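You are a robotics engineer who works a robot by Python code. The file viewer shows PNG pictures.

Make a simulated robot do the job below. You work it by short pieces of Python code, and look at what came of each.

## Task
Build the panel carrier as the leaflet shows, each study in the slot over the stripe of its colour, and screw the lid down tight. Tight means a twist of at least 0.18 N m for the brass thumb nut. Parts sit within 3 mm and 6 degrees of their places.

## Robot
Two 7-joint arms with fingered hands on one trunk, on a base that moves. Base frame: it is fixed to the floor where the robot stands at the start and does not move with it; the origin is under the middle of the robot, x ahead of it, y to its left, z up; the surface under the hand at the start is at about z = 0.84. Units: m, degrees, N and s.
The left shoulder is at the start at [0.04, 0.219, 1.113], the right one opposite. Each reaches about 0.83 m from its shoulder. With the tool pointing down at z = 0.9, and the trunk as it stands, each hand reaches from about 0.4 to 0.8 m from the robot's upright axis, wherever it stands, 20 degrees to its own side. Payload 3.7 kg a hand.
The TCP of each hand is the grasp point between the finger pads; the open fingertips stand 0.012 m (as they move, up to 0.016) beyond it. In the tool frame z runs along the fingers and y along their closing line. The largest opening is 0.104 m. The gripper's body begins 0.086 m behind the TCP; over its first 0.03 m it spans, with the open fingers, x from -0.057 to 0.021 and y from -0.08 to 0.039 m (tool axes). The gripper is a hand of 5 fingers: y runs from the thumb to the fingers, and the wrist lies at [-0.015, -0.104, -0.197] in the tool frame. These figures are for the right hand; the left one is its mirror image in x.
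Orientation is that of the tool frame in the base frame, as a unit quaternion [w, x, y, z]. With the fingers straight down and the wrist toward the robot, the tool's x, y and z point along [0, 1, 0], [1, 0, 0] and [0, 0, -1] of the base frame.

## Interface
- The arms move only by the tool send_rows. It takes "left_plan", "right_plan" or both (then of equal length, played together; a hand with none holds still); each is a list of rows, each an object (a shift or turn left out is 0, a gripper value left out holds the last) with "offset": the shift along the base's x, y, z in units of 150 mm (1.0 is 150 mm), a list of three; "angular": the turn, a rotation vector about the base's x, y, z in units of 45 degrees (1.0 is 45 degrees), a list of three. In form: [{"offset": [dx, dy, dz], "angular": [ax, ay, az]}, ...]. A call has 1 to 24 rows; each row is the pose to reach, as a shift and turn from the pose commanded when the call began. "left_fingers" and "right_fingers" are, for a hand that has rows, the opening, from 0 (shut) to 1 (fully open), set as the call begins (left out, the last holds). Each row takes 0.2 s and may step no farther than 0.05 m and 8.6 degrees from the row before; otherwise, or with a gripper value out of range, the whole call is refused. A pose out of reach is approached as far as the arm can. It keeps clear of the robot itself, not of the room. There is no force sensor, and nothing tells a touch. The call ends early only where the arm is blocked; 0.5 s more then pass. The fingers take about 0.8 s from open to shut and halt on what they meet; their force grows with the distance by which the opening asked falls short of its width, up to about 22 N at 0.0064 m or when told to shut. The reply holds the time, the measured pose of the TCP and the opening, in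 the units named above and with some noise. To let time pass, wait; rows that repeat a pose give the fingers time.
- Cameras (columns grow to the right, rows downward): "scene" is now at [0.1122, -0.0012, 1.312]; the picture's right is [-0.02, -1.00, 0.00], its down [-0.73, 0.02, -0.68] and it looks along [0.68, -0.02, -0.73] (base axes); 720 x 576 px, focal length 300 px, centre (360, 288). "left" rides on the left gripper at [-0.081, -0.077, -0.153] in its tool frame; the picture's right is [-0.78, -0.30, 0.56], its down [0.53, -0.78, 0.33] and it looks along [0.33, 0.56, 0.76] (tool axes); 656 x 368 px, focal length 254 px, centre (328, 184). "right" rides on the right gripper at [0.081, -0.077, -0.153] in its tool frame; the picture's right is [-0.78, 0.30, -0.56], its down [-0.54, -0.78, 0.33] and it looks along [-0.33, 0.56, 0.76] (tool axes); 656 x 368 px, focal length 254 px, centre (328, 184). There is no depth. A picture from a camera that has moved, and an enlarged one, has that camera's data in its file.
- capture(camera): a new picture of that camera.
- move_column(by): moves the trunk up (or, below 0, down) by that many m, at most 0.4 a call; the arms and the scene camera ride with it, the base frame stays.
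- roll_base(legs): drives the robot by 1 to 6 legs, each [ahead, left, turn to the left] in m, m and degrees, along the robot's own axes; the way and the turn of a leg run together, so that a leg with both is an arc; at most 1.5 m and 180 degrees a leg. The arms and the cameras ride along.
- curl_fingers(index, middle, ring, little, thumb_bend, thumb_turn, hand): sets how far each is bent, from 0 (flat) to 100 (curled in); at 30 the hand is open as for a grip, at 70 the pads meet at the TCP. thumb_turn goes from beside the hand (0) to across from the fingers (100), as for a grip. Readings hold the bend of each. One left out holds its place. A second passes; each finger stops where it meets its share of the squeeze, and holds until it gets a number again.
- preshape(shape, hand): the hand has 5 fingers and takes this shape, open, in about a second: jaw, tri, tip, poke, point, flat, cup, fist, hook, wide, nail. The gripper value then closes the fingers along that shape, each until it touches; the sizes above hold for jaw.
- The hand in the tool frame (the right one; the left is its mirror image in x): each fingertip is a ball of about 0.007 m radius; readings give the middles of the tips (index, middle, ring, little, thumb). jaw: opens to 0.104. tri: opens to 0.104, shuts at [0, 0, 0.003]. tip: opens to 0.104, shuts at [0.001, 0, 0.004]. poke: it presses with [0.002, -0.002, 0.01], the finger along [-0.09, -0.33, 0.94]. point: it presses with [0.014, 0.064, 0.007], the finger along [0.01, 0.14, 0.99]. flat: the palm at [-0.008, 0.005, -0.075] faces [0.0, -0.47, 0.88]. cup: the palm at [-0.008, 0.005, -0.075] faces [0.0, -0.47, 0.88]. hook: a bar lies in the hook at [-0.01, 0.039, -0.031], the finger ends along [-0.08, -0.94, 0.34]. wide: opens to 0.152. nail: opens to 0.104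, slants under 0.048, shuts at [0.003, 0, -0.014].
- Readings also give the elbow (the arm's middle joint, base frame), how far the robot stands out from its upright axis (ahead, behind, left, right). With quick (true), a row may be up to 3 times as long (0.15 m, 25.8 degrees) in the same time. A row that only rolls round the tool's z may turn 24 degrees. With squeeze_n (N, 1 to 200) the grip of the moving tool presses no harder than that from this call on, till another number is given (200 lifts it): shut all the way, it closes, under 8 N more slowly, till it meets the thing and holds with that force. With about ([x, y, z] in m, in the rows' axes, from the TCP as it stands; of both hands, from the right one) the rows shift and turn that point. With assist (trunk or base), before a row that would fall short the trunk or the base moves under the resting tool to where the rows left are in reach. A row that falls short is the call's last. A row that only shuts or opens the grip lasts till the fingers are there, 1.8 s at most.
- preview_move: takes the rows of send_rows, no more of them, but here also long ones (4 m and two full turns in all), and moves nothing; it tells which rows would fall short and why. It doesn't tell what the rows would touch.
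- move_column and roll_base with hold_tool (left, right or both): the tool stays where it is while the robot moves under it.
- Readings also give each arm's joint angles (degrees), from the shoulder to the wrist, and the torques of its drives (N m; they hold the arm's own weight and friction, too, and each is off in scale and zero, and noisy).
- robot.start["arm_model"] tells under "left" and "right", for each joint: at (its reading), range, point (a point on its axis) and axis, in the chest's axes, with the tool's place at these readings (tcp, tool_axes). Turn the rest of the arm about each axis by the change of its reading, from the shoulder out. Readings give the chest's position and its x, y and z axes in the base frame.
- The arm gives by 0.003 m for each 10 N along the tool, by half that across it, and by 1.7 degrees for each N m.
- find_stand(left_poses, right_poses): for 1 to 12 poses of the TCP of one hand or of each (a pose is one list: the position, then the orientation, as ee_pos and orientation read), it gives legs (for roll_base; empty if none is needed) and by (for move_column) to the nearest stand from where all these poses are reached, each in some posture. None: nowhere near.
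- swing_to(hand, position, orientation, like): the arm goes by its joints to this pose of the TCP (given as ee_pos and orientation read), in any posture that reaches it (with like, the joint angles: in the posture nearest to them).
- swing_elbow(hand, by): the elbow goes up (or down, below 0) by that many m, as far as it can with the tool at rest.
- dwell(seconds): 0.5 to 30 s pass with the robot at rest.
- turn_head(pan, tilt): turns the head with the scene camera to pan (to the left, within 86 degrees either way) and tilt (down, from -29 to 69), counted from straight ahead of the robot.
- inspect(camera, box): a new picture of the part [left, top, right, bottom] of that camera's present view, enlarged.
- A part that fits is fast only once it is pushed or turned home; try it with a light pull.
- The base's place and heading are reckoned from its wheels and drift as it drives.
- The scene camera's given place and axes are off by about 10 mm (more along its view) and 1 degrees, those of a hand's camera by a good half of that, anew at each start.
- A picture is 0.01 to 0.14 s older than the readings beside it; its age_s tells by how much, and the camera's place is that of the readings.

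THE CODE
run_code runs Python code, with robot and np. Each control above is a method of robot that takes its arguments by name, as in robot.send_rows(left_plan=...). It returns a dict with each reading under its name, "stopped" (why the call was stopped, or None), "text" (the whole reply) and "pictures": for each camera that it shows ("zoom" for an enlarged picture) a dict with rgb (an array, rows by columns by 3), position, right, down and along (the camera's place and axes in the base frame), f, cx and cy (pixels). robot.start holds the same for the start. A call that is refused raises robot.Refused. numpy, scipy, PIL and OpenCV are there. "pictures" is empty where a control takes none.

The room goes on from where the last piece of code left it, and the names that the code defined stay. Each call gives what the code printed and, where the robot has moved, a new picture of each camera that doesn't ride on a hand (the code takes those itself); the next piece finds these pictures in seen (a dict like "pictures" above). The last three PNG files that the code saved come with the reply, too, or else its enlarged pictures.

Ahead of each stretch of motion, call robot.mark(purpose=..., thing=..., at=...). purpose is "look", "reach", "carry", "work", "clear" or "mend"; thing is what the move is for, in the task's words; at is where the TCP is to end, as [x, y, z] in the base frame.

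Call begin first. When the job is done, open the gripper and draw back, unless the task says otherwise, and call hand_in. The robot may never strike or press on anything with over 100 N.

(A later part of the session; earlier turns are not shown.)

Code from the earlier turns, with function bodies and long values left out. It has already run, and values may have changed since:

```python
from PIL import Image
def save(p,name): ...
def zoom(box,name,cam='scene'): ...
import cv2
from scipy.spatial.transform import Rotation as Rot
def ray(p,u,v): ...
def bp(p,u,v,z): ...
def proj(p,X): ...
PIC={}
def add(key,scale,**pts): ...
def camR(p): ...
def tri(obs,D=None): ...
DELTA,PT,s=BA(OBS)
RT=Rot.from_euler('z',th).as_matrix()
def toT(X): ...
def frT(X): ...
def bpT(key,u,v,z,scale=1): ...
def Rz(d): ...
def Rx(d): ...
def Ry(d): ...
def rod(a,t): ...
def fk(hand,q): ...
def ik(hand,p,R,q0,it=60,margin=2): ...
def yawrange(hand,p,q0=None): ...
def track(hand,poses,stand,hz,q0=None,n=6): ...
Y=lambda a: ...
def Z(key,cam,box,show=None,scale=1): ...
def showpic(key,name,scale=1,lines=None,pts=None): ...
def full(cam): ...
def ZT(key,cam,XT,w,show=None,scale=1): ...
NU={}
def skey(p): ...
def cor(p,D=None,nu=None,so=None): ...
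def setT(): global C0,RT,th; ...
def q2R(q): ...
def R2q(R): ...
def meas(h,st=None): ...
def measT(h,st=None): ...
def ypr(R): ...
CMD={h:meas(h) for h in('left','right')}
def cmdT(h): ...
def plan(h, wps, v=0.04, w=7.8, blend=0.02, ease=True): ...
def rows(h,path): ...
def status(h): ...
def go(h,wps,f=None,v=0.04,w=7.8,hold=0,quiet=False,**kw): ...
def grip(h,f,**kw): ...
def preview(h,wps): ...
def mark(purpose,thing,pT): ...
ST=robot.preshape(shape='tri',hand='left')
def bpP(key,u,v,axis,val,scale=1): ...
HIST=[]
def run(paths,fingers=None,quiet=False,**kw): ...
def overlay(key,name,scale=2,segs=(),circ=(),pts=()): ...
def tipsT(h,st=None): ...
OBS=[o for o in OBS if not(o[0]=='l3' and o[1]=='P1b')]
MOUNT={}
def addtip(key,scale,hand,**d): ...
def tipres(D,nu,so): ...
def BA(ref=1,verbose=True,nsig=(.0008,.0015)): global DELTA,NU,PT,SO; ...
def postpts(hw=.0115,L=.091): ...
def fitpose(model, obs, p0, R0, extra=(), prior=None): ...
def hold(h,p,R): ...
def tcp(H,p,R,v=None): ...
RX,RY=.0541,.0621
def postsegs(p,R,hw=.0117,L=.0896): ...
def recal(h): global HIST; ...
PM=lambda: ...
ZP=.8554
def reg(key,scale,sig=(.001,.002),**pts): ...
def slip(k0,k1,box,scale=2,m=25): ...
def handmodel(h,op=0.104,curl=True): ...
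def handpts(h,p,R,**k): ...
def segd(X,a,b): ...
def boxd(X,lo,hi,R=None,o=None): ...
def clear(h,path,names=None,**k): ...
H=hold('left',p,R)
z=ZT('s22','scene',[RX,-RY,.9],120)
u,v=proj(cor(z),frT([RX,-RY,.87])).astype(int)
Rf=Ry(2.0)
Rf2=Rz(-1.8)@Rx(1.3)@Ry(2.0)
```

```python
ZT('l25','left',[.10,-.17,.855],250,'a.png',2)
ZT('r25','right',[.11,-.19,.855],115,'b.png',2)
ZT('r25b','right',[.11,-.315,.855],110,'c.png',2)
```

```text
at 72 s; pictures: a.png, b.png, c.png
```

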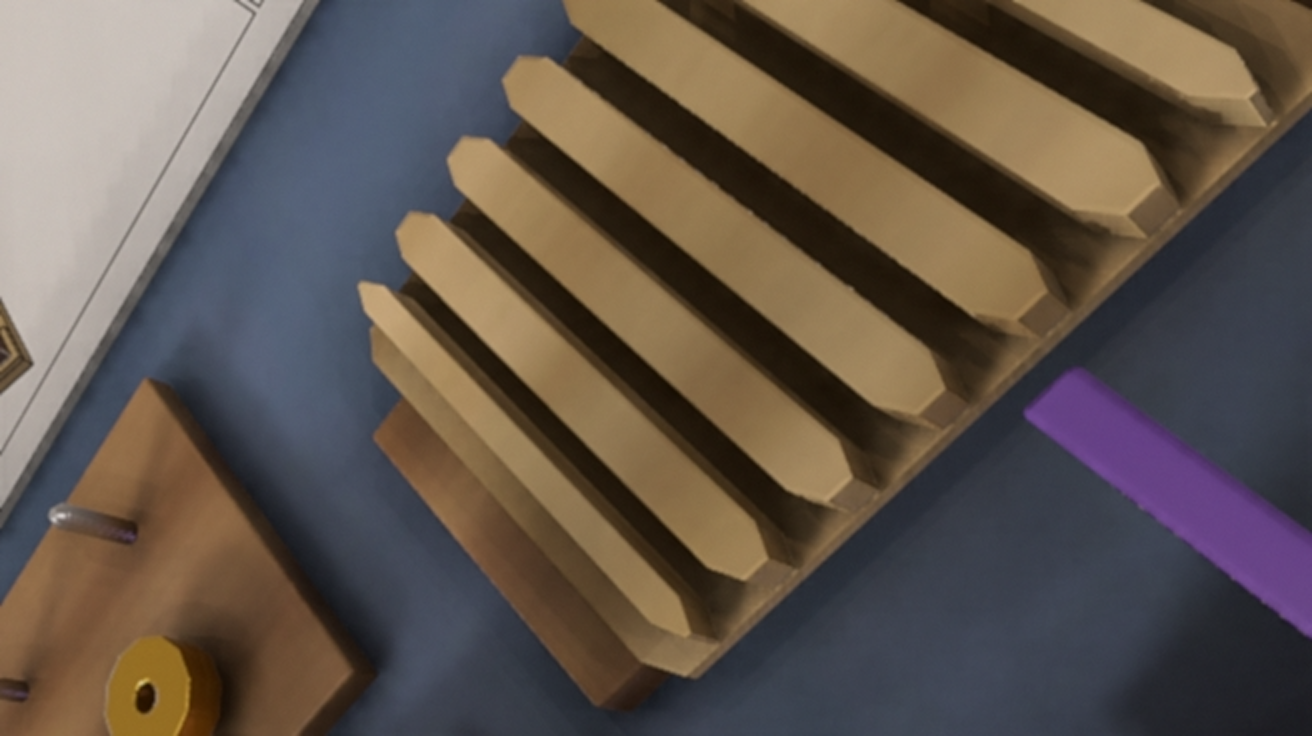

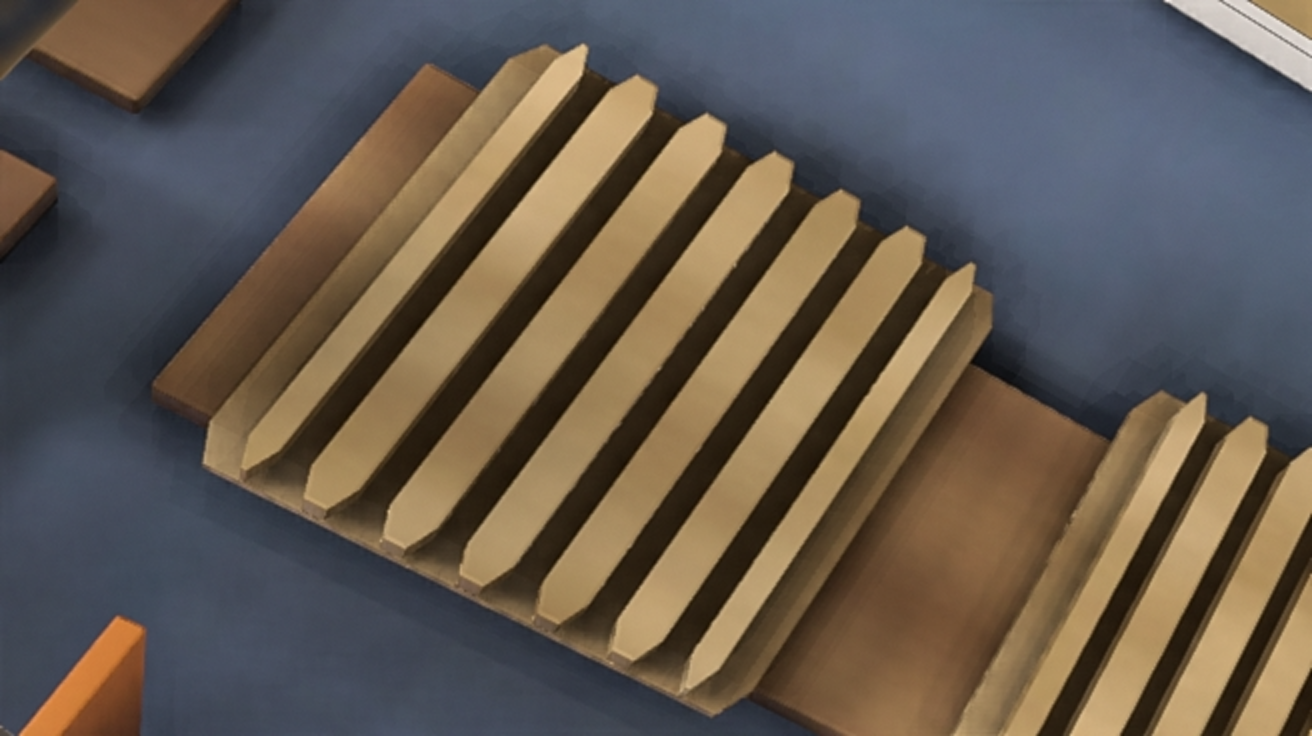

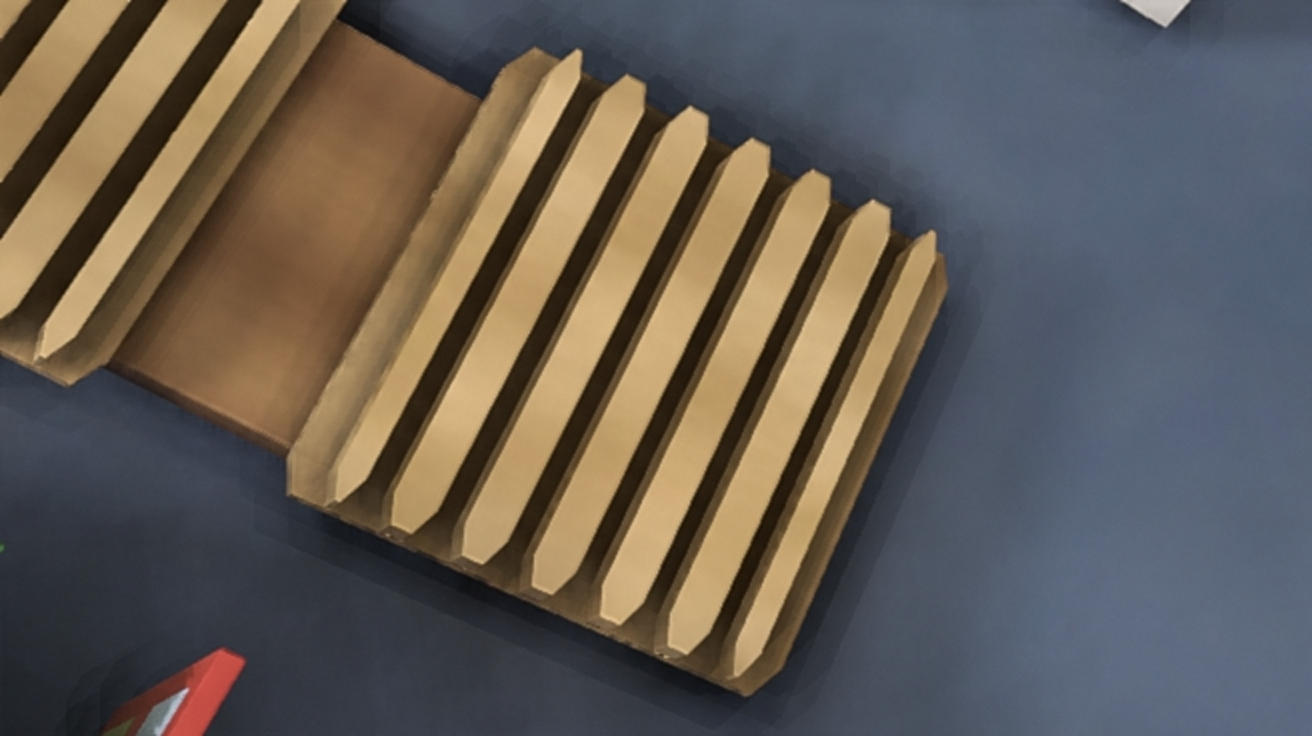

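```python
add('l25',2,c1r1n=(686,634),c1r1f=(363,284),c1r2n=(757,570),c1r6n=(1146,201),c1r7n=(1255,95),k1NL=(690,672),k1NLs=(642,661),k1FLs=(371,358),k1FL=(372,328),cbFL=(597,705),cbBL=(373,436),n4=(146,696),pF=(1050,390),c1r2f=(418,213),c1r4f=(530,57),c1r4n=(932,405))
add('r25',2,c1r1n=(249,468),c1r1f=(582,45),c1r2n=(316,503),c1r6n=(622,655),c1r7n=(690,686),c1r7f=(972,263),k1NL=(204,462),k1NLs=(209,423),k1FLs=(508,60),k1FL=(544,45),cbFL=(153,386),cbBL=(428,63),fBR=(55,179),oF=(132,622),c2r1f=(1202,394),c1r2f=(647,79),c1r4f=(784,156),c1r4n=(472,582))
add('r25b',2,c2r1f=(578,50),c2r7f=(933,231),c2r7n=(738,674),rF=(234,653),c1r7n=(43,355))
OBS=[o for o in OBS if not(o[0] in('r1_rack','r_rack','s_rack','l_rack') and o[1] in('c2r7n','c1r1n','c1r7n','pbFR','rkFLt')) and not(o[0]=='l1_base' and o[1] in('cbBL','cbFL'))]
NUsave=dict(NU); BA(verbose=False); setT()
for n in PT:
    if n[:2] in('c1','c2','k1','cb'): print(n,toT(PT[n]))
zt=PT['c1r1f'][2]; zk=PT['k1NLs'][2]
for n,uv in dict(NRs=(749,693),NR=(714,713),FRs=(991,327),FR=(990,295)).items(): print('k1',n,bpT('r25',*uv,zk,2))
for n,uv in dict(NLs=(289,455),NL=(290,494),NRs=(781,665),NR=(748,694),FRs=(947,287),FLs=(503,69),FL=(536,48)).items(): print('k2',n,bpT('r25b',*uv,zk,2))
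for n,uv in dict(r1n=(340,499),r4n=(545,591),r4f=(762,142),r7n=(738,674),r1f=(578,50),r7f=(933,231),r1side=(445,262),r1in=(478,272),r2a=(507,290),r2b=(548,303),r3a=(575,318)).items(): print('c2',n,bpT('r25b',*uv,zt,2))
```

```text
T [0.4989 0.2353 0.    ] 15.593469011022252
c1r1f [ 0.1522 -0.15    0.8628]
c1r1n [ 0.0627 -0.1507  0.8629]
c1r2f [ 0.1551 -0.1628  0.8584]
c1r2n [ 0.0628 -0.162   0.862 ]
c1r4f [ 0.1557 -0.1898  0.8578]
c1r4n [ 0.0624 -0.188   0.8626]
c1r6n [ 0.0626 -0.2142  0.8625]
c1r7f [ 0.1526 -0.2255  0.8628]
c1r7n [ 0.0628 -0.2258  0.8627]
c2r1f [ 0.1524 -0.274   0.8629]
c2r7f [ 0.1559 -0.3493  0.863 ]
cbBL [ 0.1401 -0.1304  0.8494]
cbFL [ 0.0707 -0.1306  0.8496]
cbFLb [ 0.0705 -0.1306  0.8417]
k1FL [ 0.1518 -0.1441  0.8545]
k1FLs [ 0.1451 -0.1414  0.8572]
k1NL [ 0.0632 -0.1443  0.8518]
k1NLs [ 0.0682 -0.1414  0.8551]
k1 NRs [ 0.0679 -0.2349  0.8551]
k1 NR [ 0.0624 -0.2319  0.8551]
k1 FRs [ 0.1463 -0.235   0.8551]
k1 FR [ 0.1517 -0.2316  0.8551]
k2 NLs [ 0.0676 -0.2682  0.8551]
k2 NL [ 0.0621 -0.2717  0.8551]
k2 NRs [ 0.073  -0.362   0.8551]
k2 NR [ 0.0659 -0.3588  0.8551]
k2 FRs [ 0.1504 -0.3588  0.8551]
k2 FLs [ 0.1452 -0.265   0.8551]
k2 FL [ 0.1518 -0.2681  0.8551]
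c2 r1n [ 0.0632 -0.2784  0.8628]
c2 r4n [ 0.0645 -0.3163  0.8628]
c2 r4f [ 0.1545 -0.312   0.8628]
c2 r7n [ 0.0665 -0.3536  0.8628]
c2 r1f [ 0.1525 -0.274   0.8628]
c2 r7f [ 0.1559 -0.3494  0.8628]
c2 r1side [ 0.1066 -0.2731  0.8628]
c2 r1in [ 0.1077 -0.2789  0.8628]
c2 r2a [ 0.1073 -0.2848  0.8628]
c2 r2b [ 0.1087 -0.2922  0.8628]
c2 r3a [ 0.1086 -0.2977  0.8628]
at 72 s; pictures: none, as the robot has not moved
```

```python
def hh(pl,pr,kl={},kr={}):
    n=max(len(pl),len(pr)); pl=list(pl)+[pl[-1]]*(n-len(pl)); pr=list(pr)+[pr[-1]]*(n-len(pr)); o=[]
    for (p,R),(q,S) in zip(pl,pr):
        X,r=handpts('left',p,R,**kl); Yy,s=handpts('right',q,S,**kr)
        o.append(int(1000*(np.linalg.norm(X[:,None]-Yy[None],axis=2)-r[:,None]-s[None]).min()))
    print('hand-hand mm',o)
K1=np.array([.1075,-.1881,.8495]); K2=np.array([.1095,-.3140,.8495])
c,Rc=cmdT('left'); print(cmdT('right'))
PITCH=Ry(-70)
HA=np.array([.09,-.17,1.04])   # right TCP at handover
RA=PITCH@Y(90); up=PITCH@np.array([-1.,0,0]); print('up',up,'toolz A',RA[:,2])
RB=Ry(-20)@Y(0); print('toolz B',RB[:,2])
WL=[(c+[0,0,.065],None,.03),((.03,.03,1.09),RB)]
WR=[((.1075,-.20,1.02),Y(90)),((.1075,-.1881,.885),Y(90),.03)]
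pl=plan('left',WL);pr=plan('right',WR); hh(pl,pr,dict(op=.05)); clear('left',pl,op=.05); clear('right',pr)
preview('right',WR+[((.1075,-.1881,.86),None),((.1075,-.1881,.98),None),(HA,RA)])
HB=HA+up*.03+[0,-.013,0]
preview('left',WL+[(HB+up*.06,RB),(HB,RB),(HB+up*.06,RB),((0.013,.058,1.05),Y(90)),((0.013,.058,.93),Y(90))])
hh([(frT(HB+up*d),RT@RB) for d in(.06,.03,0)],[(frT(HA),RT@RA)],dict(op=.05))
clear('right',[(frT(HA),RT@RA)])
```

```text
(array([ 0.0162, -0.2934,  1.2604]), array([[ 0.0025,  1.    , -0.0016],
       [ 1.    , -0.0025, -0.0012],
       [-0.0012, -0.0016, -1.    ]]))
up [-0.342   0.     -0.9397] toolz A [ 0.9397  0.     -0.342 ]
toolz B [ 0.342   0.     -0.9397]
hand-hand mm [118, 106, 89, 97, 126, 124, 142, 160, 166, 170, 162, 155, 154, 160, 170, 181, 190, 195]
{'mrod': (151, 6), 'leaf': (169, 0), 'rods': (14, 0), 'posts': (8, 0), 'studies': (74, 0), 'walls': (199, 0), 'mann': (185, 6), 'table': (82, 0)} of 8
{'mrod': (258, 14), 'leaf': (109, 17), 'rods': (69, 17), 'posts': (55, 17), 'studies': (67, 17), 'walls': (133, 17), 'mann': (280, 17), 'table': (32, 17)} of 18
right hand would fall short: row 1, 2, 3, 4, 5 (row 1: joint 7 at its end (1 is at the shoulder); short by 0.124 m and 41.0 degrees; the last pose is in reach with the trunk moved by -0.1 m; with assist the robot looks for a place from which the rows are in reach)
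right fingertips at the last pose, as now bent (base frame): [[0.615, 0.152, 1.034], [0.621, 0.155, 1.05], [0.623, 0.156, 1.067], [0.611, 0.15, 1.088], [0.647, 0.04, 1.04]]
every row is in reach
left fingertips at the last pose, as now bent (base frame): [[0.501, 0.31, 0.926], [0.484, 0.306, 0.926], [0.473, 0.283, 0.995], [0.462, 0.278, 1.0], [0.501, 0.277, 0.927]]
hand-hand mm [-36, -60, -46]
{'mrod': (238, 0), 'leaf': (217, 0), 'rods': (77, 0), 'posts': (88, 0), 'studies': (51, 0), 'walls': (127, 0), 'mann': (280, 0), 'table': (148, 0)} of 1
at 72 s; pictures: scene
```

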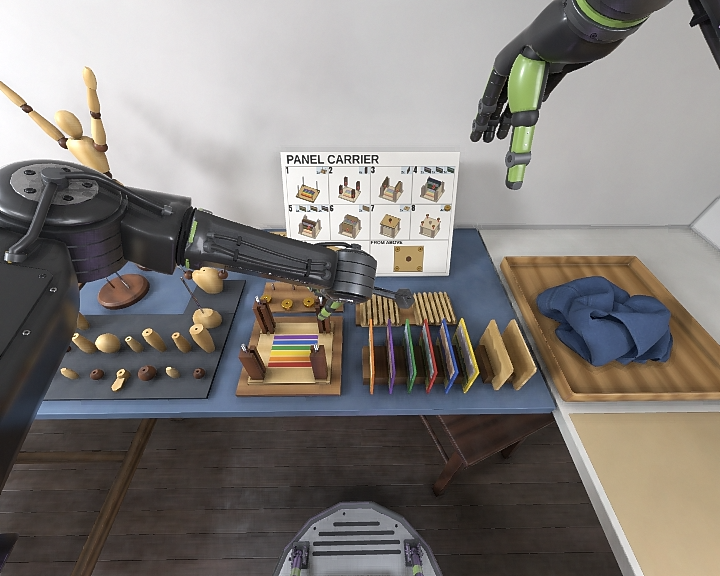

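```python
def handover(HA,psi,pitch,off=0.013):
    M=Rz(psi)@Ry(-pitch); RA=M@Y(-90); up=M@np.array([1.,0,0]); RB=Rz(psi)@Ry(pitch*0-(90-pitch))@Y(0)
    return RA,up,RB,HA+up*.03+RA[:,2]*.002-RB[:,0]*off
for psi,pitch,HA in((45,75,np.array([.08,-.13,1.04])),(30,75,np.array([.08,-.13,1.04])),(45,90,np.array([.08,-.13,1.04]))):
    M=Rz(psi)@Ry(-pitch); RA=M@Y(-90); up=M@np.array([1.,0,0]); RB=M@Ry(90)@Y(0); HB=HA+up*.03-RB[:,0]*.013
    print(psi,pitch,up,RB[:,2],RA[:,0])
    WR=[((.1075,-.20,1.02),Y(-90)),((.1075,-.1881,.885),Y(-90),.03)]
    preview('right',WR+[((.1075,-.1881,.86),None),((.1075,-.1881,.98),None),(HA,RA)])
    preview('left',[(c+[0,0,.065],None),(HB+up*.06,RB),(HB,RB),(HB+up*.06,RB),((0.013,.058,1.05),Y(90)),((0.013,.058,.93),Y(90))])
    hh([(frT(HB+up*d),RT@RB) for d in(.06,.03,0)],[(frT(HA),RT@RA)],dict(op=.05))
    clear('right',[(frT(HA),RT@RA)])
    for o in track('right',[(WR[0][0],Y(-90)),((.1075,-.1881,.86),Y(-90)),((.1075,-.1881,.98),Y(-90)),(HA,RA)],(-.444,-.128),1.222,q0=np.array(ST['right_joint angles'])): print(o)
clear('right',[(frT((.1075,-.1881,.86)),RT@Y(-90))])
print(toT(list(ST['chest position'])))
```

```text
45 75 [0.183  0.183  0.9659] [-0.183  -0.183  -0.9659] [0.183  0.183  0.9659]
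right hand would fall short: row 2, 3, 5 (row 2: the arm would meet the other arm; short by 0.01 m and 0.0 degrees; another posture of the arm reaches the last pose; with assist the robot looks for a place from which the rows are in reach)
right fingertips at the last pose, as now bent (base frame): [[0.662, 0.108, 1.046], [0.661, 0.104, 1.029], [0.657, 0.097, 1.014], [0.644, 0.078, 1.004], [0.559, 0.163, 1.04]]
every row is in reach
left fingertips at the last pose, as now bent (base frame): [[0.501, 0.31, 0.926], [0.484, 0.306, 0.926], [0.473, 0.283, 0.995], [0.462, 0.278, 1.0], [0.501, 0.277, 0.927]]
hand-hand mm [68, 44, 26]
{'mrod': (240, 0), 'leaf': (189, 0), 'rods': (66, 0), 'posts': (85, 0), 'studies': (66, 0), 'walls': (172, 0), 'mann': (259, 0), 'table': (157, 0)} of 1
(0, 9, 6, array([ 102.,   -3., -117.,   56.,  -86.,  105.,  -38.]), array([ 0.35, -0.18,  0.06]))
(0, 13, 2, array([  80.,  -10., -115.,   39., -101.,   97.,  -38.]), array([ 0.34, -0.15, -0.06]))
(0, 8, 6, array([  95.,   -5., -111.,   52.,  -94.,  106.,  -37.]), array([ 0.35, -0.18,  0.02]))
(17, 2, 3, array([ 114.,   -2., -145.,  118., -162.,   85.,   50.]), array([ 0.33, -0.2 ,  0.12]))
30 75 [0.2241 0.1294 0.9659] [-0.2241 -0.1294 -0.9659] [0.2241 0.1294 0.9659]
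right hand would fall short: row 2, 3, 5 (row 2: the arm would meet the other arm; short by 0.01 m and 0.0 degrees; the last pose is in reach with the trunk moved by -0.15 m; with assist the robot looks for a place from which the rows are in reach)
right fingertips at the last pose, as now bent (base frame): [[0.654, 0.095, 1.046], [0.652, 0.092, 1.029], [0.646, 0.086, 1.014], [0.629, 0.071, 1.004], [0.568, 0.175, 1.04]]
every row is in reach
left fingertips at the last pose, as now bent (base frame): [[0.501, 0.31, 0.926], [0.484, 0.306, 0.926], [0.473, 0.283, 0.995], [0.462, 0.278, 1.0], [0.501, 0.277, 0.927]]
hand-hand mm [68, 44, 26]
{'mrod': (226, 0), 'leaf': (199, 0), 'rods': (62, 0), 'posts': (84, 0), 'studies': (63, 0), 'walls': (192, 0), 'mann': (251, 0), 'table': (157, 0)} of 1
(0, 9, 6, array([ 102.,   -3., -117.,   56.,  -86.,  105.,  -38.]), array([ 0.35, -0.18,  0.06]))
(0, 13, 2, array([  80.,  -10., -115.,   39., -101.,   97.,  -38.]), array([ 0.34, -0.15, -0.06]))
(0, 8, 6, array([  95.,   -5., -111.,   52.,  -94.,  106.,  -37.]), array([ 0.35, -0.18,  0.02]))
(0, 8, 5, array([ 105.,    0., -135.,  113., -155.,   99.,   42.]), array([ 0.35, -0.21,  0.07]))
45 90 [0. 0. 1.] [ 0.  0. -1.] [-0.  0.  1.]
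right hand would fall short: row 2, 3, 5 (row 2: the arm would meet the other arm; short by 0.01 m and 0.0 degrees; another posture of the arm reaches the last pose; with assist the robot looks for a place from which the rows are in reach)
right fingertips at the last pose, as now bent (base frame): [[0.661, 0.106, 1.047], [0.662, 0.107, 1.03], [0.66, 0.103, 1.013], [0.649, 0.088, 0.998], [0.559, 0.163, 1.041]]
every row is in reach
left fingertips at the last pose, as now bent (base frame): [[0.501, 0.31, 0.926], [0.484, 0.306, 0.926], [0.473, 0.283, 0.995], [0.462, 0.278, 1.0], [0.501, 0.277, 0.927]]
hand-hand mm [68, 44, 26]
{'mrod': (240, 0), 'leaf': (187, 0), 'rods': (66, 0), 'posts': (86, 0), 'studies': (43, 0), 'walls': (164, 0), 'mann': (260, 0), 'table': (140, 0)} of 1
(0, 9, 6, array([ 102.,   -3., -117.,   56.,  -86.,  105.,  -38.]), array([ 0.35, -0.18,  0.06]))
(0, 13, 2, array([  80.,  -10., -115.,   39., -101.,   97.,  -38.]), array([ 0.34, -0.15, -0.06]))
(0, 8, 6, array([  95.,   -5., -111.,   52.,  -94.,  106.,  -37.]), array([ 0.35, -0.18,  0.02]))
(48, 2, 3, array([ 109.,   -8., -145.,  114., -162.,   98.,   62.]), array([ 0.34, -0.16,  0.09]))
{'mrod': (163, 0), 'leaf': (105, 0), 'rods': (40, 0), 'posts': (41, 0), 'studies': (29, 0), 'walls': (159, 0), 'mann': (227, 0), 'table': (7, 0)} of 1
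[-0.4453 -0.1272  1.2182]
at 72 s; pictures: scene
```

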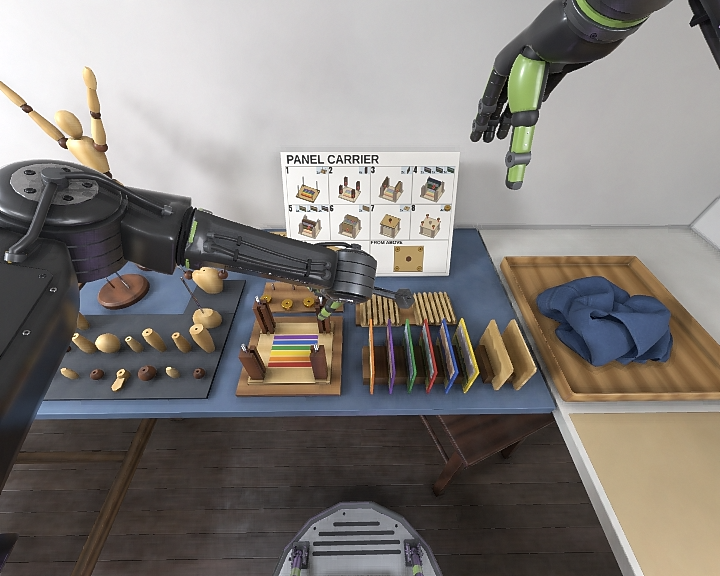

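```python
STD=(-.4453,-.1272)
qpick=track('right',[(WR[0][0],Y(-90)),((.1075,-.1881,.86),Y(-90)),((.1075,-.1881,.98),Y(-90))],STD,1.222,q0=np.array(ST['right_joint angles']))[-1][3]
for HA in([.08,-.17,1.02],[.08,-.25,1.02]):
  for psi in(0,20,40,60):
    for pitch in(50,60,70):
        M=Rz(psi)@Ry(-pitch); RA=M@Y(-90); up=M@np.array([1.,0,0]); RB=M@Ry(90)@Y(0); HB=np.array(HA)+up*.03-RB[:,0]*.013
        o=track('right',[(HA,RA)],STD,1.222,q0=qpick,n=5)[0]
        ol=track('left',[(HB+up*.06,RB)],STD,1.222,q0=np.array([100,15,-110,100,70,-85,80.]),n=3)[0]
        print(HA,psi,pitch,o[:4],'| L',ol[:4])
```

```text
[0.08, -0.17, 1.02] 0 50 (0, 13, 6, array([ 105.,   -4., -123.,   96., -114.,  102.,   26.])) | L (34, 2, 2, array([ 99., -21., -92.,   5.,  97., -98.,  27.]))
[0.08, -0.17, 1.02] 0 60 (0, 10, 6, array([ 104.,   -6., -127.,   97., -120.,  105.,   37.])) | L (0, 7, 2, array([100., -15., -91.,  21.,  93., -92.,  36.]))
[0.08, -0.17, 1.02] 0 70 (0, 6, 6, array([ 102.,   -9., -131.,   97., -125.,  108.,   46.])) | L (0, 21, 2, array([103.,  -2., -93.,  54.,  89., -86.,  56.]))
[0.08, -0.17, 1.02] 20 50 (0, 21, 6, array([ 106.,    7., -124.,  110., -131.,   94.,   18.])) | L (17, 2, 4, array([ 98., -19., -92.,   4.,  97., -99.,  43.]))
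[0.08, -0.17, 1.02] 20 60 (0, 17, 6, array([ 105.,    5., -128.,  112., -140.,   97.,   30.])) | L (0, 14, 2, array([101.,  -8., -93.,  33.,  94., -93.,  61.]))
[0.08, -0.17, 1.02] 20 70 (0, 13, 3, array([ 103.,    2., -134.,  112., -147.,  102.,   41.])) | L (0, 21, 2, array([104.,  -2., -94.,  54.,  88., -90.,  75.]))
[0.08, -0.17, 1.02] 40 50 (0, 13, 5, array([ 104.,   21., -123.,  119., -151.,   81.,    4.])) | L (0, 16, 2, array([ 99.,  -6., -92.,  26.,  99., -98.,  72.]))
[0.08, -0.17, 1.02] 40 60 (0, 2, 5, array([ 104.,   19., -130.,  120., -162.,   83.,   18.])) | L (0, 19, 6, array([102.,  -2., -94.,  44.,  94., -95.,  85.]))
[0.08, -0.17, 1.02] 40 70 (12, 2, 3, array([ 112.,    5., -145.,  120., -162.,   85.,   44.])) | L (0, 19, 6, array([105.,  -2., -96.,  55.,  89., -95.,  95.]))
[0.08, -0.17, 1.02] 60 50 (0, 2, 5, array([  91.,   39., -109.,  120., -162.,   62.,  -24.])) | L (0, 20, 6, array([100.,   7., -92.,  50., 101., -95., 104.]))
[0.08, -0.17, 1.02] 60 60 (32, 2, 5, array([  29.,   31.,  -36.,  119., -162.,   63.,  -78.])) | L (0, 17, 6, array([103.,   3., -94.,  53.,  96., -97., 109.]))
[0.08, -0.17, 1.02] 60 70 (14, 2, 5, array([   7.,  -19.,    3.,  119., -162.,   60., -136.])) | L (0, 14, 6, array([ 105.,   -2.,  -97.,   55.,   91., -100.,  114.]))
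[0.08, -0.25, 1.02] 0 50 (0, 14, 6, array([ 107.,   10., -126.,  108., -120.,  100.,   27.])) | L (63, 2, 2, array([ 99., -21., -90.,  16.,  97., -92.,  39.]))
[0.08, -0.25, 1.02] 0 60 (0, 11, 6, array([ 106.,    7., -130.,  109., -127.,  104.,   38.])) | L (31, 2, 2, array([100., -21., -90.,  21.,  92., -89.,  43.]))
[0.08, -0.25, 1.02] 0 70 (0, 7, 6, array([ 104.,    3., -135.,  109., -131.,  107.,   49.])) | L (1, 2, 2, array([102., -21., -90.,  28.,  86., -87.,  49.]))
[0.08, -0.25, 1.02] 20 50 (0, 20, 3, array([ 107.,   22., -127.,  119., -140.,   92.,   15.])) | L (43, 2, 2, array([ 98., -21., -90.,  12.,  97., -94.,  55.]))
[0.08, -0.25, 1.02] 20 60 (0, 13, 5, array([ 105.,   20., -132.,  121., -150.,   96.,   27.])) | L (20, 2, 2, array([100., -21., -90.,  19.,  91., -92.,  60.]))
[0.08, -0.25, 1.02] 20 70 (0, 5, 5, array([ 103.,   17., -137.,  121., -159.,  101.,   39.])) | L (0, 2, 2, array([102., -21., -91.,  28.,  84., -91.,  68.]))
[0.08, -0.25, 1.02] 40 50 (0, 4, 5, array([  99.,   40., -120.,  125., -159.,   78.,   -7.])) | L (18, 2, 2, array([ 98., -21., -89.,   9.,  96., -96.,  71.]))
[0.08, -0.25, 1.02] 40 60 (18, 2, 3, array([ 117.,   23., -145.,  126., -162.,   74.,   27.])) | L (6, 2, 2, array([101., -21., -90.,  18.,  90., -96.,  79.]))
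[0.08, -0.25, 1.02] 40 70 (48, 2, 3, array([ 115.,   17., -145.,  125., -162.,   83.,   38.])) | L (0, 2, 2, array([103., -21., -94.,  28.,  87., -96.,  87.]))
[0.08, -0.25, 1.02] 60 50 (0, 2, 5, array([  81.,   56.,  -98.,  123., -161.,   53.,  -38.])) | L (0, 13, 2, array([ 99., -10., -90.,  31.,  99., -96., 101.]))
[0.08, -0.25, 1.02] 60 60 (0, 2, 5, array([  23.,   41.,  -31.,  122., -162.,   55.,  -76.])) | L (0, 8, 2, array([102., -15., -93.,  31.,  94., -99., 105.]))
[0.08, -0.25, 1.02] 60 70 (14, 4, 5, array([  11.,   29.,  -17.,  121., -160.,   45.,  -88.])) | L (0, 2, 2, array([ 103.,  -21.,  -94.,   28.,   87., -102.,  107.]))
at 72 s; pictures: none, as the robot has not moved
```

```python
def HO(HA,psi,pitch):
    M=Rz(psi)@Ry(-pitch); return M,M@Y(-90),M@np.array([1.,0,0]),M@Ry(90)@Y(0)
HA=np.array([.05,-.15,1.035]); M,RA,up,RB=HO(HA,20,65); HB=HA+up*.03-RB[:,0]*.013
clear('right',[(frT(HA),RT@RA)])
WAIT=((.03,.06,1.12),Y(10))
c,Rc=cmdT('left')
WL=[(c+[0,0,.065],None,.03),WAIT]
WR=[((.09,-.24,1.06),Y(-70)),((.1075,-.1881,.95),Y(-90)),((.1075,-.1881,.882),Y(-90),.025)]
pl=plan('left',WL);pr=plan('right',WR); hh(pl,pr,dict(op=.05)); clear('left',pl,op=.05); clear('right',pr)
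def preview2(WL,WR):
    a={}
    for h,wps in(('left',WL),('right',WR)):
        R=CMD[h][1];path=[]
        for wp in wps:
            R=R if wp[1] is None else RT@wp[1]; path.append((frT(wp[0]),R))
        a[h+'_plan']=rows(h,path)
    print(robot.preview_move(**a)['text'].split('\nleft finger')[0])
preview2([WL[0],WAIT,WAIT,WAIT,WAIT,WAIT,(HB+up*.06,RB),(HB,RB)],WR+[((.1075,-.1881,.86),None),((.1075,-.1881,.98),None),(HA,RA),(HA,RA),(HA,RA)])
```

```text
{'mrod': (250, 0), 'leaf': (232, 0), 'rods': (65, 0), 'posts': (81, 0), 'studies': (64, 0), 'walls': (193, 0), 'mann': (264, 0), 'table': (161, 0)} of 1
hand-hand mm [111, 86, 60, 49, 68, 67, 60, 44, 33, 28, 31, 53, 55, 55, 58, 58]
{'mrod': (141, 5), 'leaf': (169, 0), 'rods': (15, 0), 'posts': (8, 0), 'studies': (75, 0), 'walls': (199, 0), 'mann': (183, 5), 'table': (83, 0)} of 8
{'mrod': (173, 15), 'leaf': (116, 15), 'rods': (52, 15), 'posts': (54, 14), 'studies': (29, 14), 'walls': (149, 10), 'mann': (241, 15), 'table': (29, 15)} of 16
every row is in reach
at 72 s; pictures: scene
```

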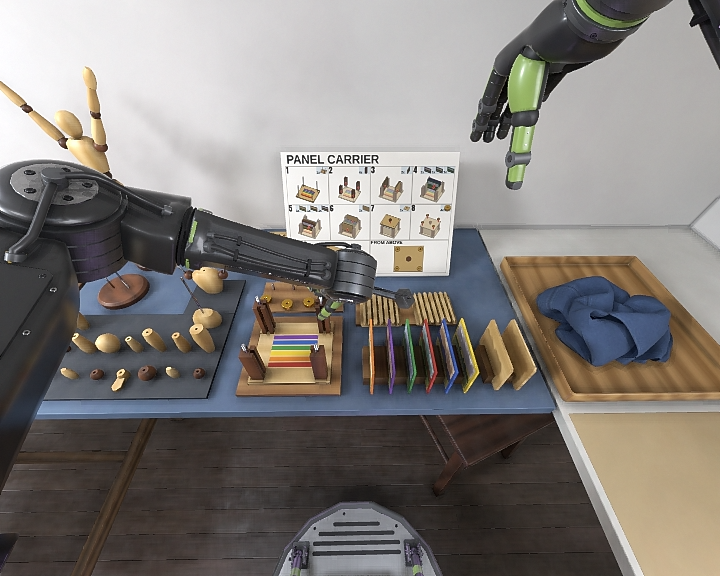

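```python
WAIT=((.03,.10,1.12),Y(20))
WL=[(c+[0,0,.065],None,.03),WAIT]
pl=plan('left',WL);pr=[CMD['right']]*2+plan('right',WR); hh(pl,pr,dict(op=.05))
mark('clear','corner post',WAIT[0])
grip('left',.48)
mark('reach','slotted side (comb)',(.1075,-.1881,.86))
ST=robot.preshape(shape='tri',hand='right')
run({'left':pl,'right':pr},{'right':1.0})
print(ST['right_fingertips'],toT(ST['right_elbow']))
Z('r26','right',[130,100,480,340],'a.png',2)
overlay('r26','a.png',2,circ=[(t,.007) for t in tipsT('right')],pts=[toT(PT[n]) for n in PT if n[:2] in('c1','cb','k1','c2')])
ZT('s26','scene',[.08,-.19,.88],120,'b.png',1.5)
```

```text
hand-hand mm [122, 110, 101, 88, 84, 87, 73, 81, 91, 67, 50, 42, 38, 51, 74, 90, 103, 103]
left T [ 0.0562 -0.0627  0.9248] ypr [-1.6  2.8 23. ] err mm [ 0.2 -1.  -1. ] deg [-0.17  0.1  -0.27] open 0.0499 q [96.4, 11.3, -116.5, 96.9, 56.0, -82.9, 84.7] t 73.1
left T [0.0287 0.0997 1.1196] ypr [19.9  0.1 -0.1] err mm [-1.3 -0.3 -0.4] deg [-0.08  0.08 -0.11] open 0.0499 q [117.8, 52.5, -103.7, 119.0, 71.8, -86.3, 85.7] t 79.0
right T [ 0.1053 -0.1875  0.883 ] ypr [-90.   -0.1  -0.1] err mm [-2.2  0.6  1. ] deg [-0.1   0.13  0.03] open 0.1019 q [79.9, -5.7, -103.5, 45.7, -110.9, 103.9, -37.4] t 79.0
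[[0.0082, 0.0585, 0.0027], [-0.009, 0.0592, 0.0041], [-0.025, -0.0075, -0.0549], [-0.0363, -0.0082, -0.0616], [-0.0007, -0.06, 0.0018]] [-0.0991 -0.2941  1.1628]
at 79 s; pictures: scene, a.png, b.png
```

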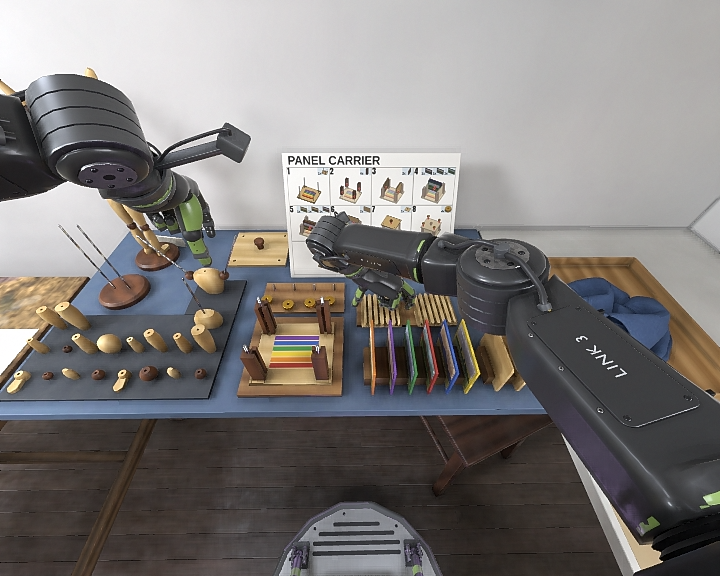

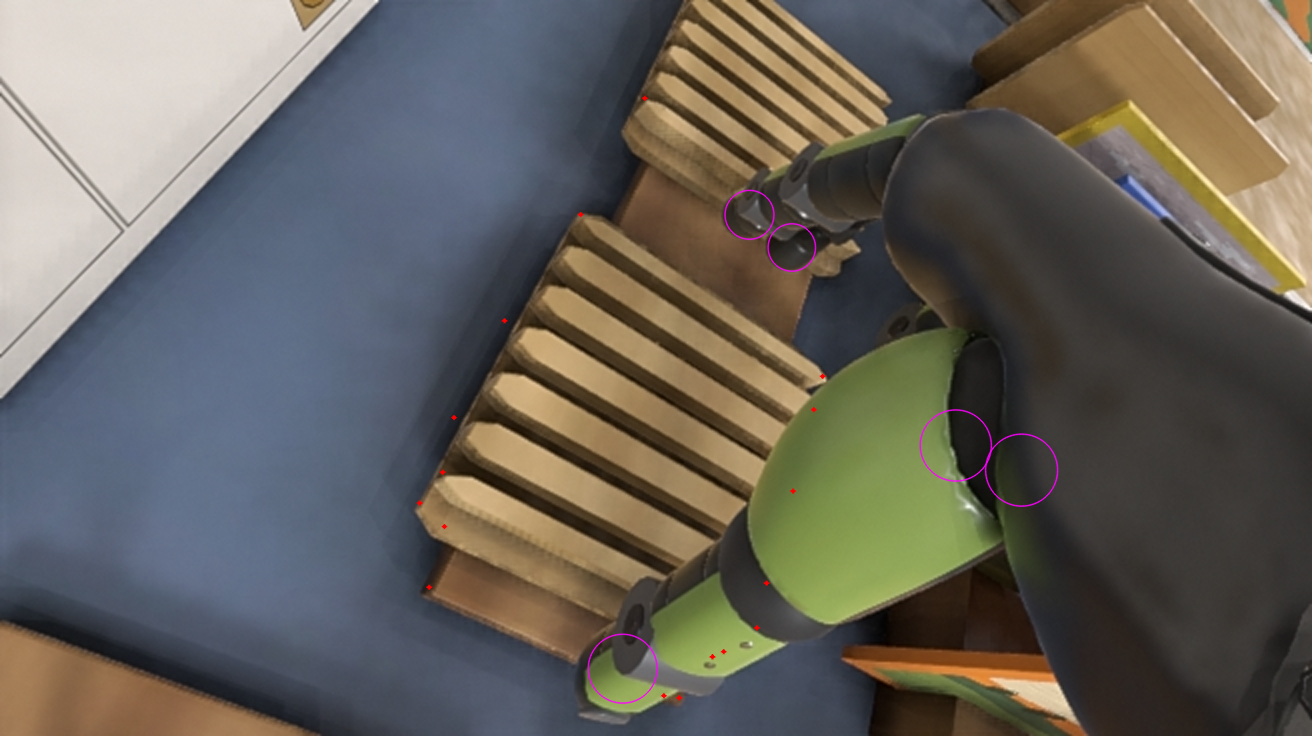

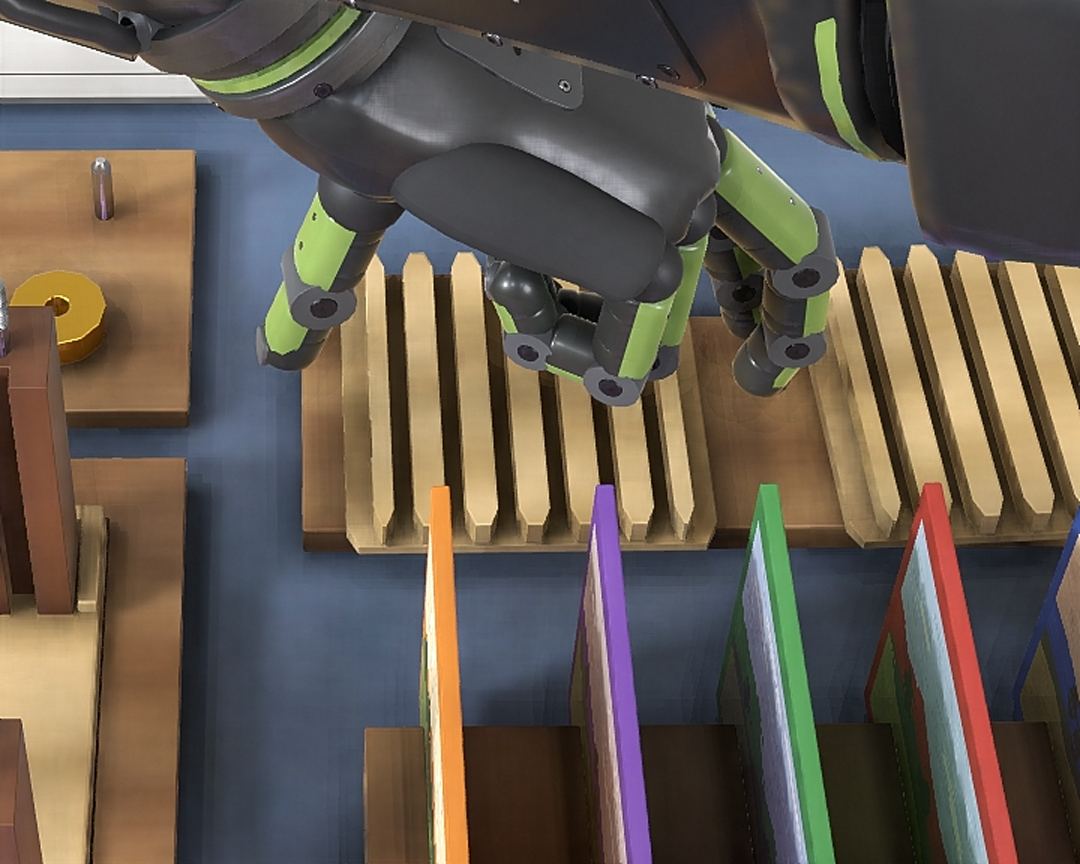

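```python
n=np.array([.06,-.0134,1]); n/=np.linalg.norm(n)
ax=np.cross(n,[0,0,1]); LEV=Rot.from_rotvec(ax/np.linalg.norm(ax)*np.arcsin(np.linalg.norm(ax))).as_matrix()
print(Y(-90)@LEV@n)
go('right',[((.1075,-.1883,.864),Y(-90)@LEV,.012),((.1075,-.1883,.8572),Y(-90)@LEV,.005)],w=3)
print(tipsT('right'),ST['right_fingertips'])
Z('r27','right',[200,130,420,320],'a.png',2)
ZT('s27','scene',[.1,-.19,.87],120,'b.png',1.5)
```

```text
[-0.  0. -1.]
right T [ 0.1061 -0.1872  0.8605] ypr [-89.9  -0.8  -3.5] err mm [-1.4  1.1  3.3] deg [-0.03  0.03  0.05] open 0.1021 q [76.8, -10.6, -104.7, 34.0, -110.9, 102.1, -44.1] t 80.0
[array([ 0.1142, -0.2457,  0.8581]), array([ 0.097 , -0.2465,  0.8578]), array([ 0.0845, -0.179 ,  0.9167]), array([ 0.0736, -0.1782,  0.9241]), array([ 0.1052, -0.1272,  0.8579])] [[0.0082, 0.0585, 0.0027], [-0.009, 0.0592, 0.0041], [-0.025, -0.0075, -0.0549], [-0.0363, -0.0082, -0.0616], [-0.0007, -0.06, 0.0018]]
at 80 s; pictures: scene, a.png, b.png
```

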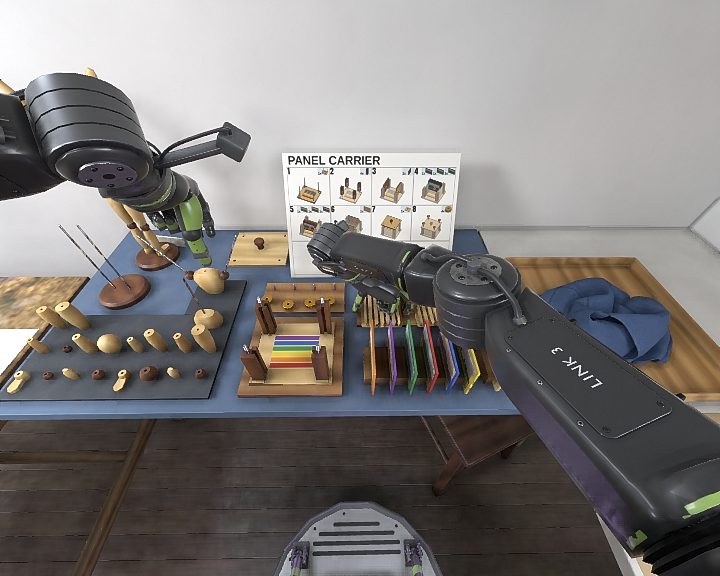

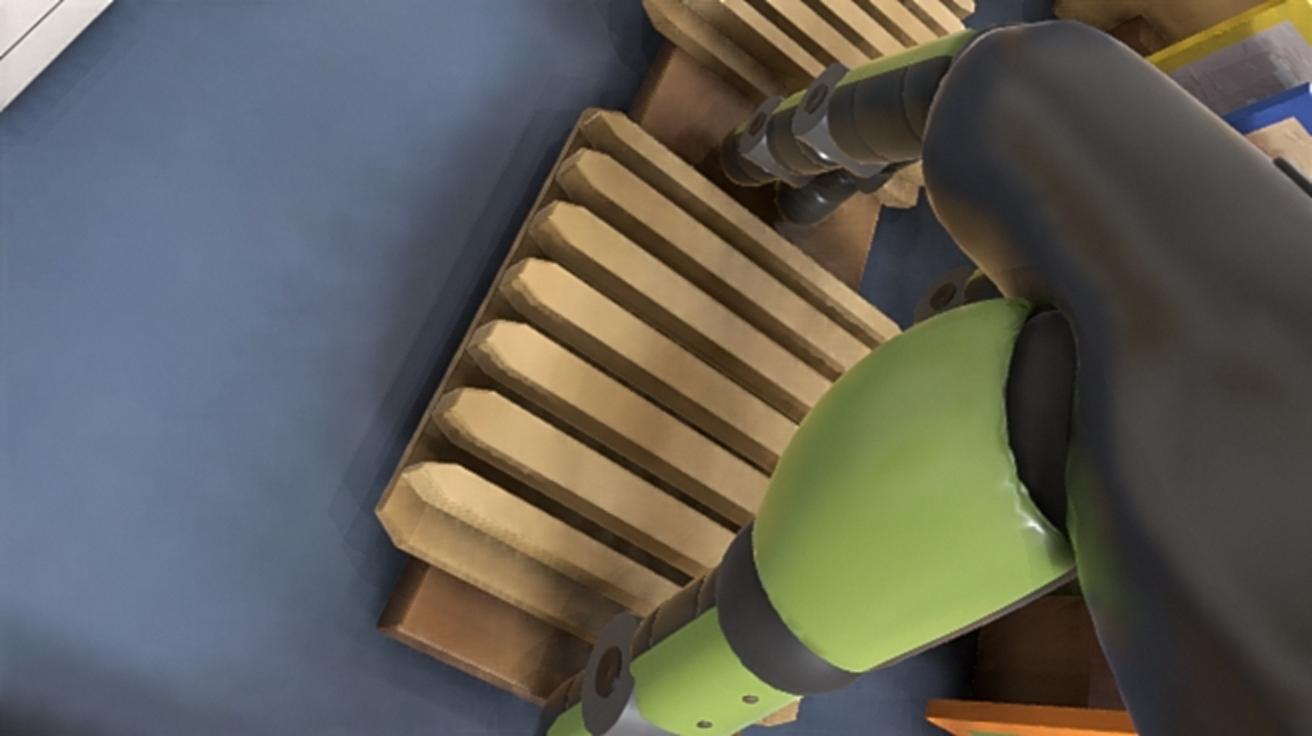

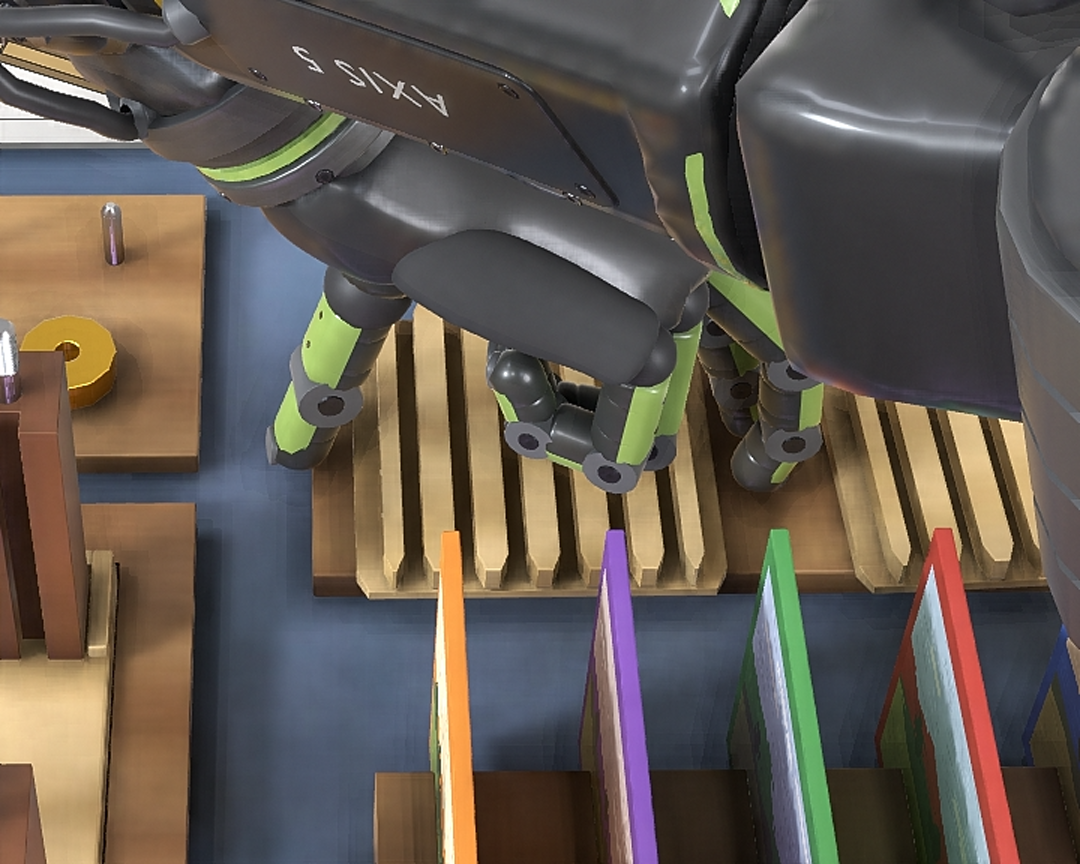

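```python
def tcp_from_cam(key):
    p=PIC[key]; h=p['cam']; C=cor(p); Rc=np.array([C['right'],C['down'],C['along']]).T
    pm,Rm=MOUNT[h]; d=DELTA[h]; Rm2=Rm@Rot.from_rotvec(d[3:]).as_matrix(); pm2=pm+Rm@d[:3]
    R=Rc@Rm2.T; return toT(C['position']-R@pm2),RT.T@R
reg('r26',2,sig=(.002,.002),c1r1f=(444,476),c1r7f=(581,215),c1r7n=(826,381),cbBL=(421,595),c2r1f=(646,101),oF=(843,656),yF=(1131,101))
reg('r27',2,sig=(.002,.002),c1r1f=(407,468),c1r7f=(598,110),cbBL=(378,627),oF=(928,711))
for k in('r26','r27'): p,R=tcp_from_cam(k); print(p,ypr(R),PIC[k]['st']['right_joint torques'])
print([np.round(x[1]*1000,1) for x in HIST if x[0]=='right'][-8:])
```

```text
reg r26 [-0.  -0.7  0.5 -0.5 -1.   0.5] res [ -0.5  -0.1   0.1   0.9  -1.1  -1.3   4.3  -2.   -0.3  -0.5 139.9   5.1  -2.1   0.6]
reg r27 [ 12.3 -11.8 -38.6  -0.2   0.7 -34.2] res [ -1.1   0.1 -16.4  31.9   0.9 -13.9 110.8  -0.1]
[ 0.107  -0.1873  0.883 ] [-89.9431  -0.0227  -0.2198] [16.19, -2.66, 4.97, -1.17, -0.42, 0.82, -0.15]
[ 0.1177 -0.1793  0.8992] [-88.5835  -0.0689  -4.6061] [13.81, -2.25, 2.97, -0.97, -0.26, 0.26, -0.16]
[array([ 0.4,  0.4, -0.3]), array([-0.4, -0.8,  0.1]), array([-0.2, -0.5,  0.3]), array([-0.8, -0.8,  0.3]), array([-0.3, -0.9,  0.2]), array([ 0.1, -0.6,  0. ]), array([-2.3, -0. ,  1. ]), array([-1.6,  0.7,  3.3])]
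at 80 s; pictures: none, as the robot has not moved
```

```python
reg('r26',2,sig=(.002,.002),c1r1f=(444,476),c1r7f=(581,215),c1r7n=(826,381),c2r1f=(646,101),yF=(1131,101))
reg('r27',2,sig=(.002,.002),c1r1f=(409,467),c1r7f=(598,110))
for k in('r26','r27'): p,R=tcp_from_cam(k); print(p,ypr(R))
# board corner seen in both
print(bpT('r26',421,595,.8495,2),bpT('r27',378,627,.8495,2), bpT('r26',843,656,.849,2),bpT('r27',928,711,.849,2))
```

```text
reg r26 [-0.6 -0.4  1.7  0.4 -0.8  0.2] res [-0.4  0.3  0.7  0.5 -0.1 -1.1  0.4 -1.1 -0.5  0.2]
reg r27 [ 0.8  0.1  0.5  0.5 -0.5 -1.5] res [ 0.8  0.2 -2.6 -0.3]
[ 0.1069 -0.1877  0.8817] [-89.9034  -0.0595  -0.219 ]
[ 0.1059 -0.1887  0.8591] [-89.9131  -0.779   -3.475 ]
[ 0.1416 -0.1293  0.8495] [ 0.1415 -0.1308  0.8495] [ 0.023  -0.1586  0.849 ] [ 0.0222 -0.1604  0.849 ]
at 80 s; pictures: none, as the robot has not moved
```

```python
grip('right',0,squeeze_n=12); print(ST['right_fingertips'])
Z('r28','right',[170,130,450,340],'c.png',2)
c,_=cmdT('right')
mark('carry','slotted side (comb)',HA)
go('right',[(c+[0,0,.014],None,.007)]); print(ST['right_fingertips'])
Z('r29','right',[170,130,450,340],'a.png',2)
ZT('s29','scene',[.1,-.19,.87],120,'b.png',1.5)
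```

```text
right T [ 0.1063 -0.1885  0.861 ] ypr [-89.9  -0.9  -3.4] err mm [-1.2 -0.2  3.8] deg [-0.16 -0.07  0.06] open 0.091 q [76.8, -10.7, -104.9, 33.9, -111.0, 102.2, -44.2] t 80.9
[[0.0094, 0.0509, 0.0038], [-0.0093, 0.0518, 0.0039], [-0.025, -0.0075, -0.0549], [-0.0363, -0.0082, -0.0616], [-0.0006, -0.0548, 0.0026]]
right T [ 0.1068 -0.1864  0.8729] ypr [-90.   -0.6  -3.4] err mm [-0.7  1.9  1.7] deg [ 0.19  0.   -0.07] open 0.079 q [78.3, -9.6, -104.2, 36.6, -110.3, 103.5, -43.3] t 82.0
[[0.0079, 0.0425, 0.0037], [-0.0098, 0.0432, 0.0039], [-0.025, -0.0063, -0.0617], [-0.0367, -0.0065, -0.0661], [0.0, -0.0424, 0.0043]]
at 82 s; pictures: scene, c.png, a.png, b.png
```

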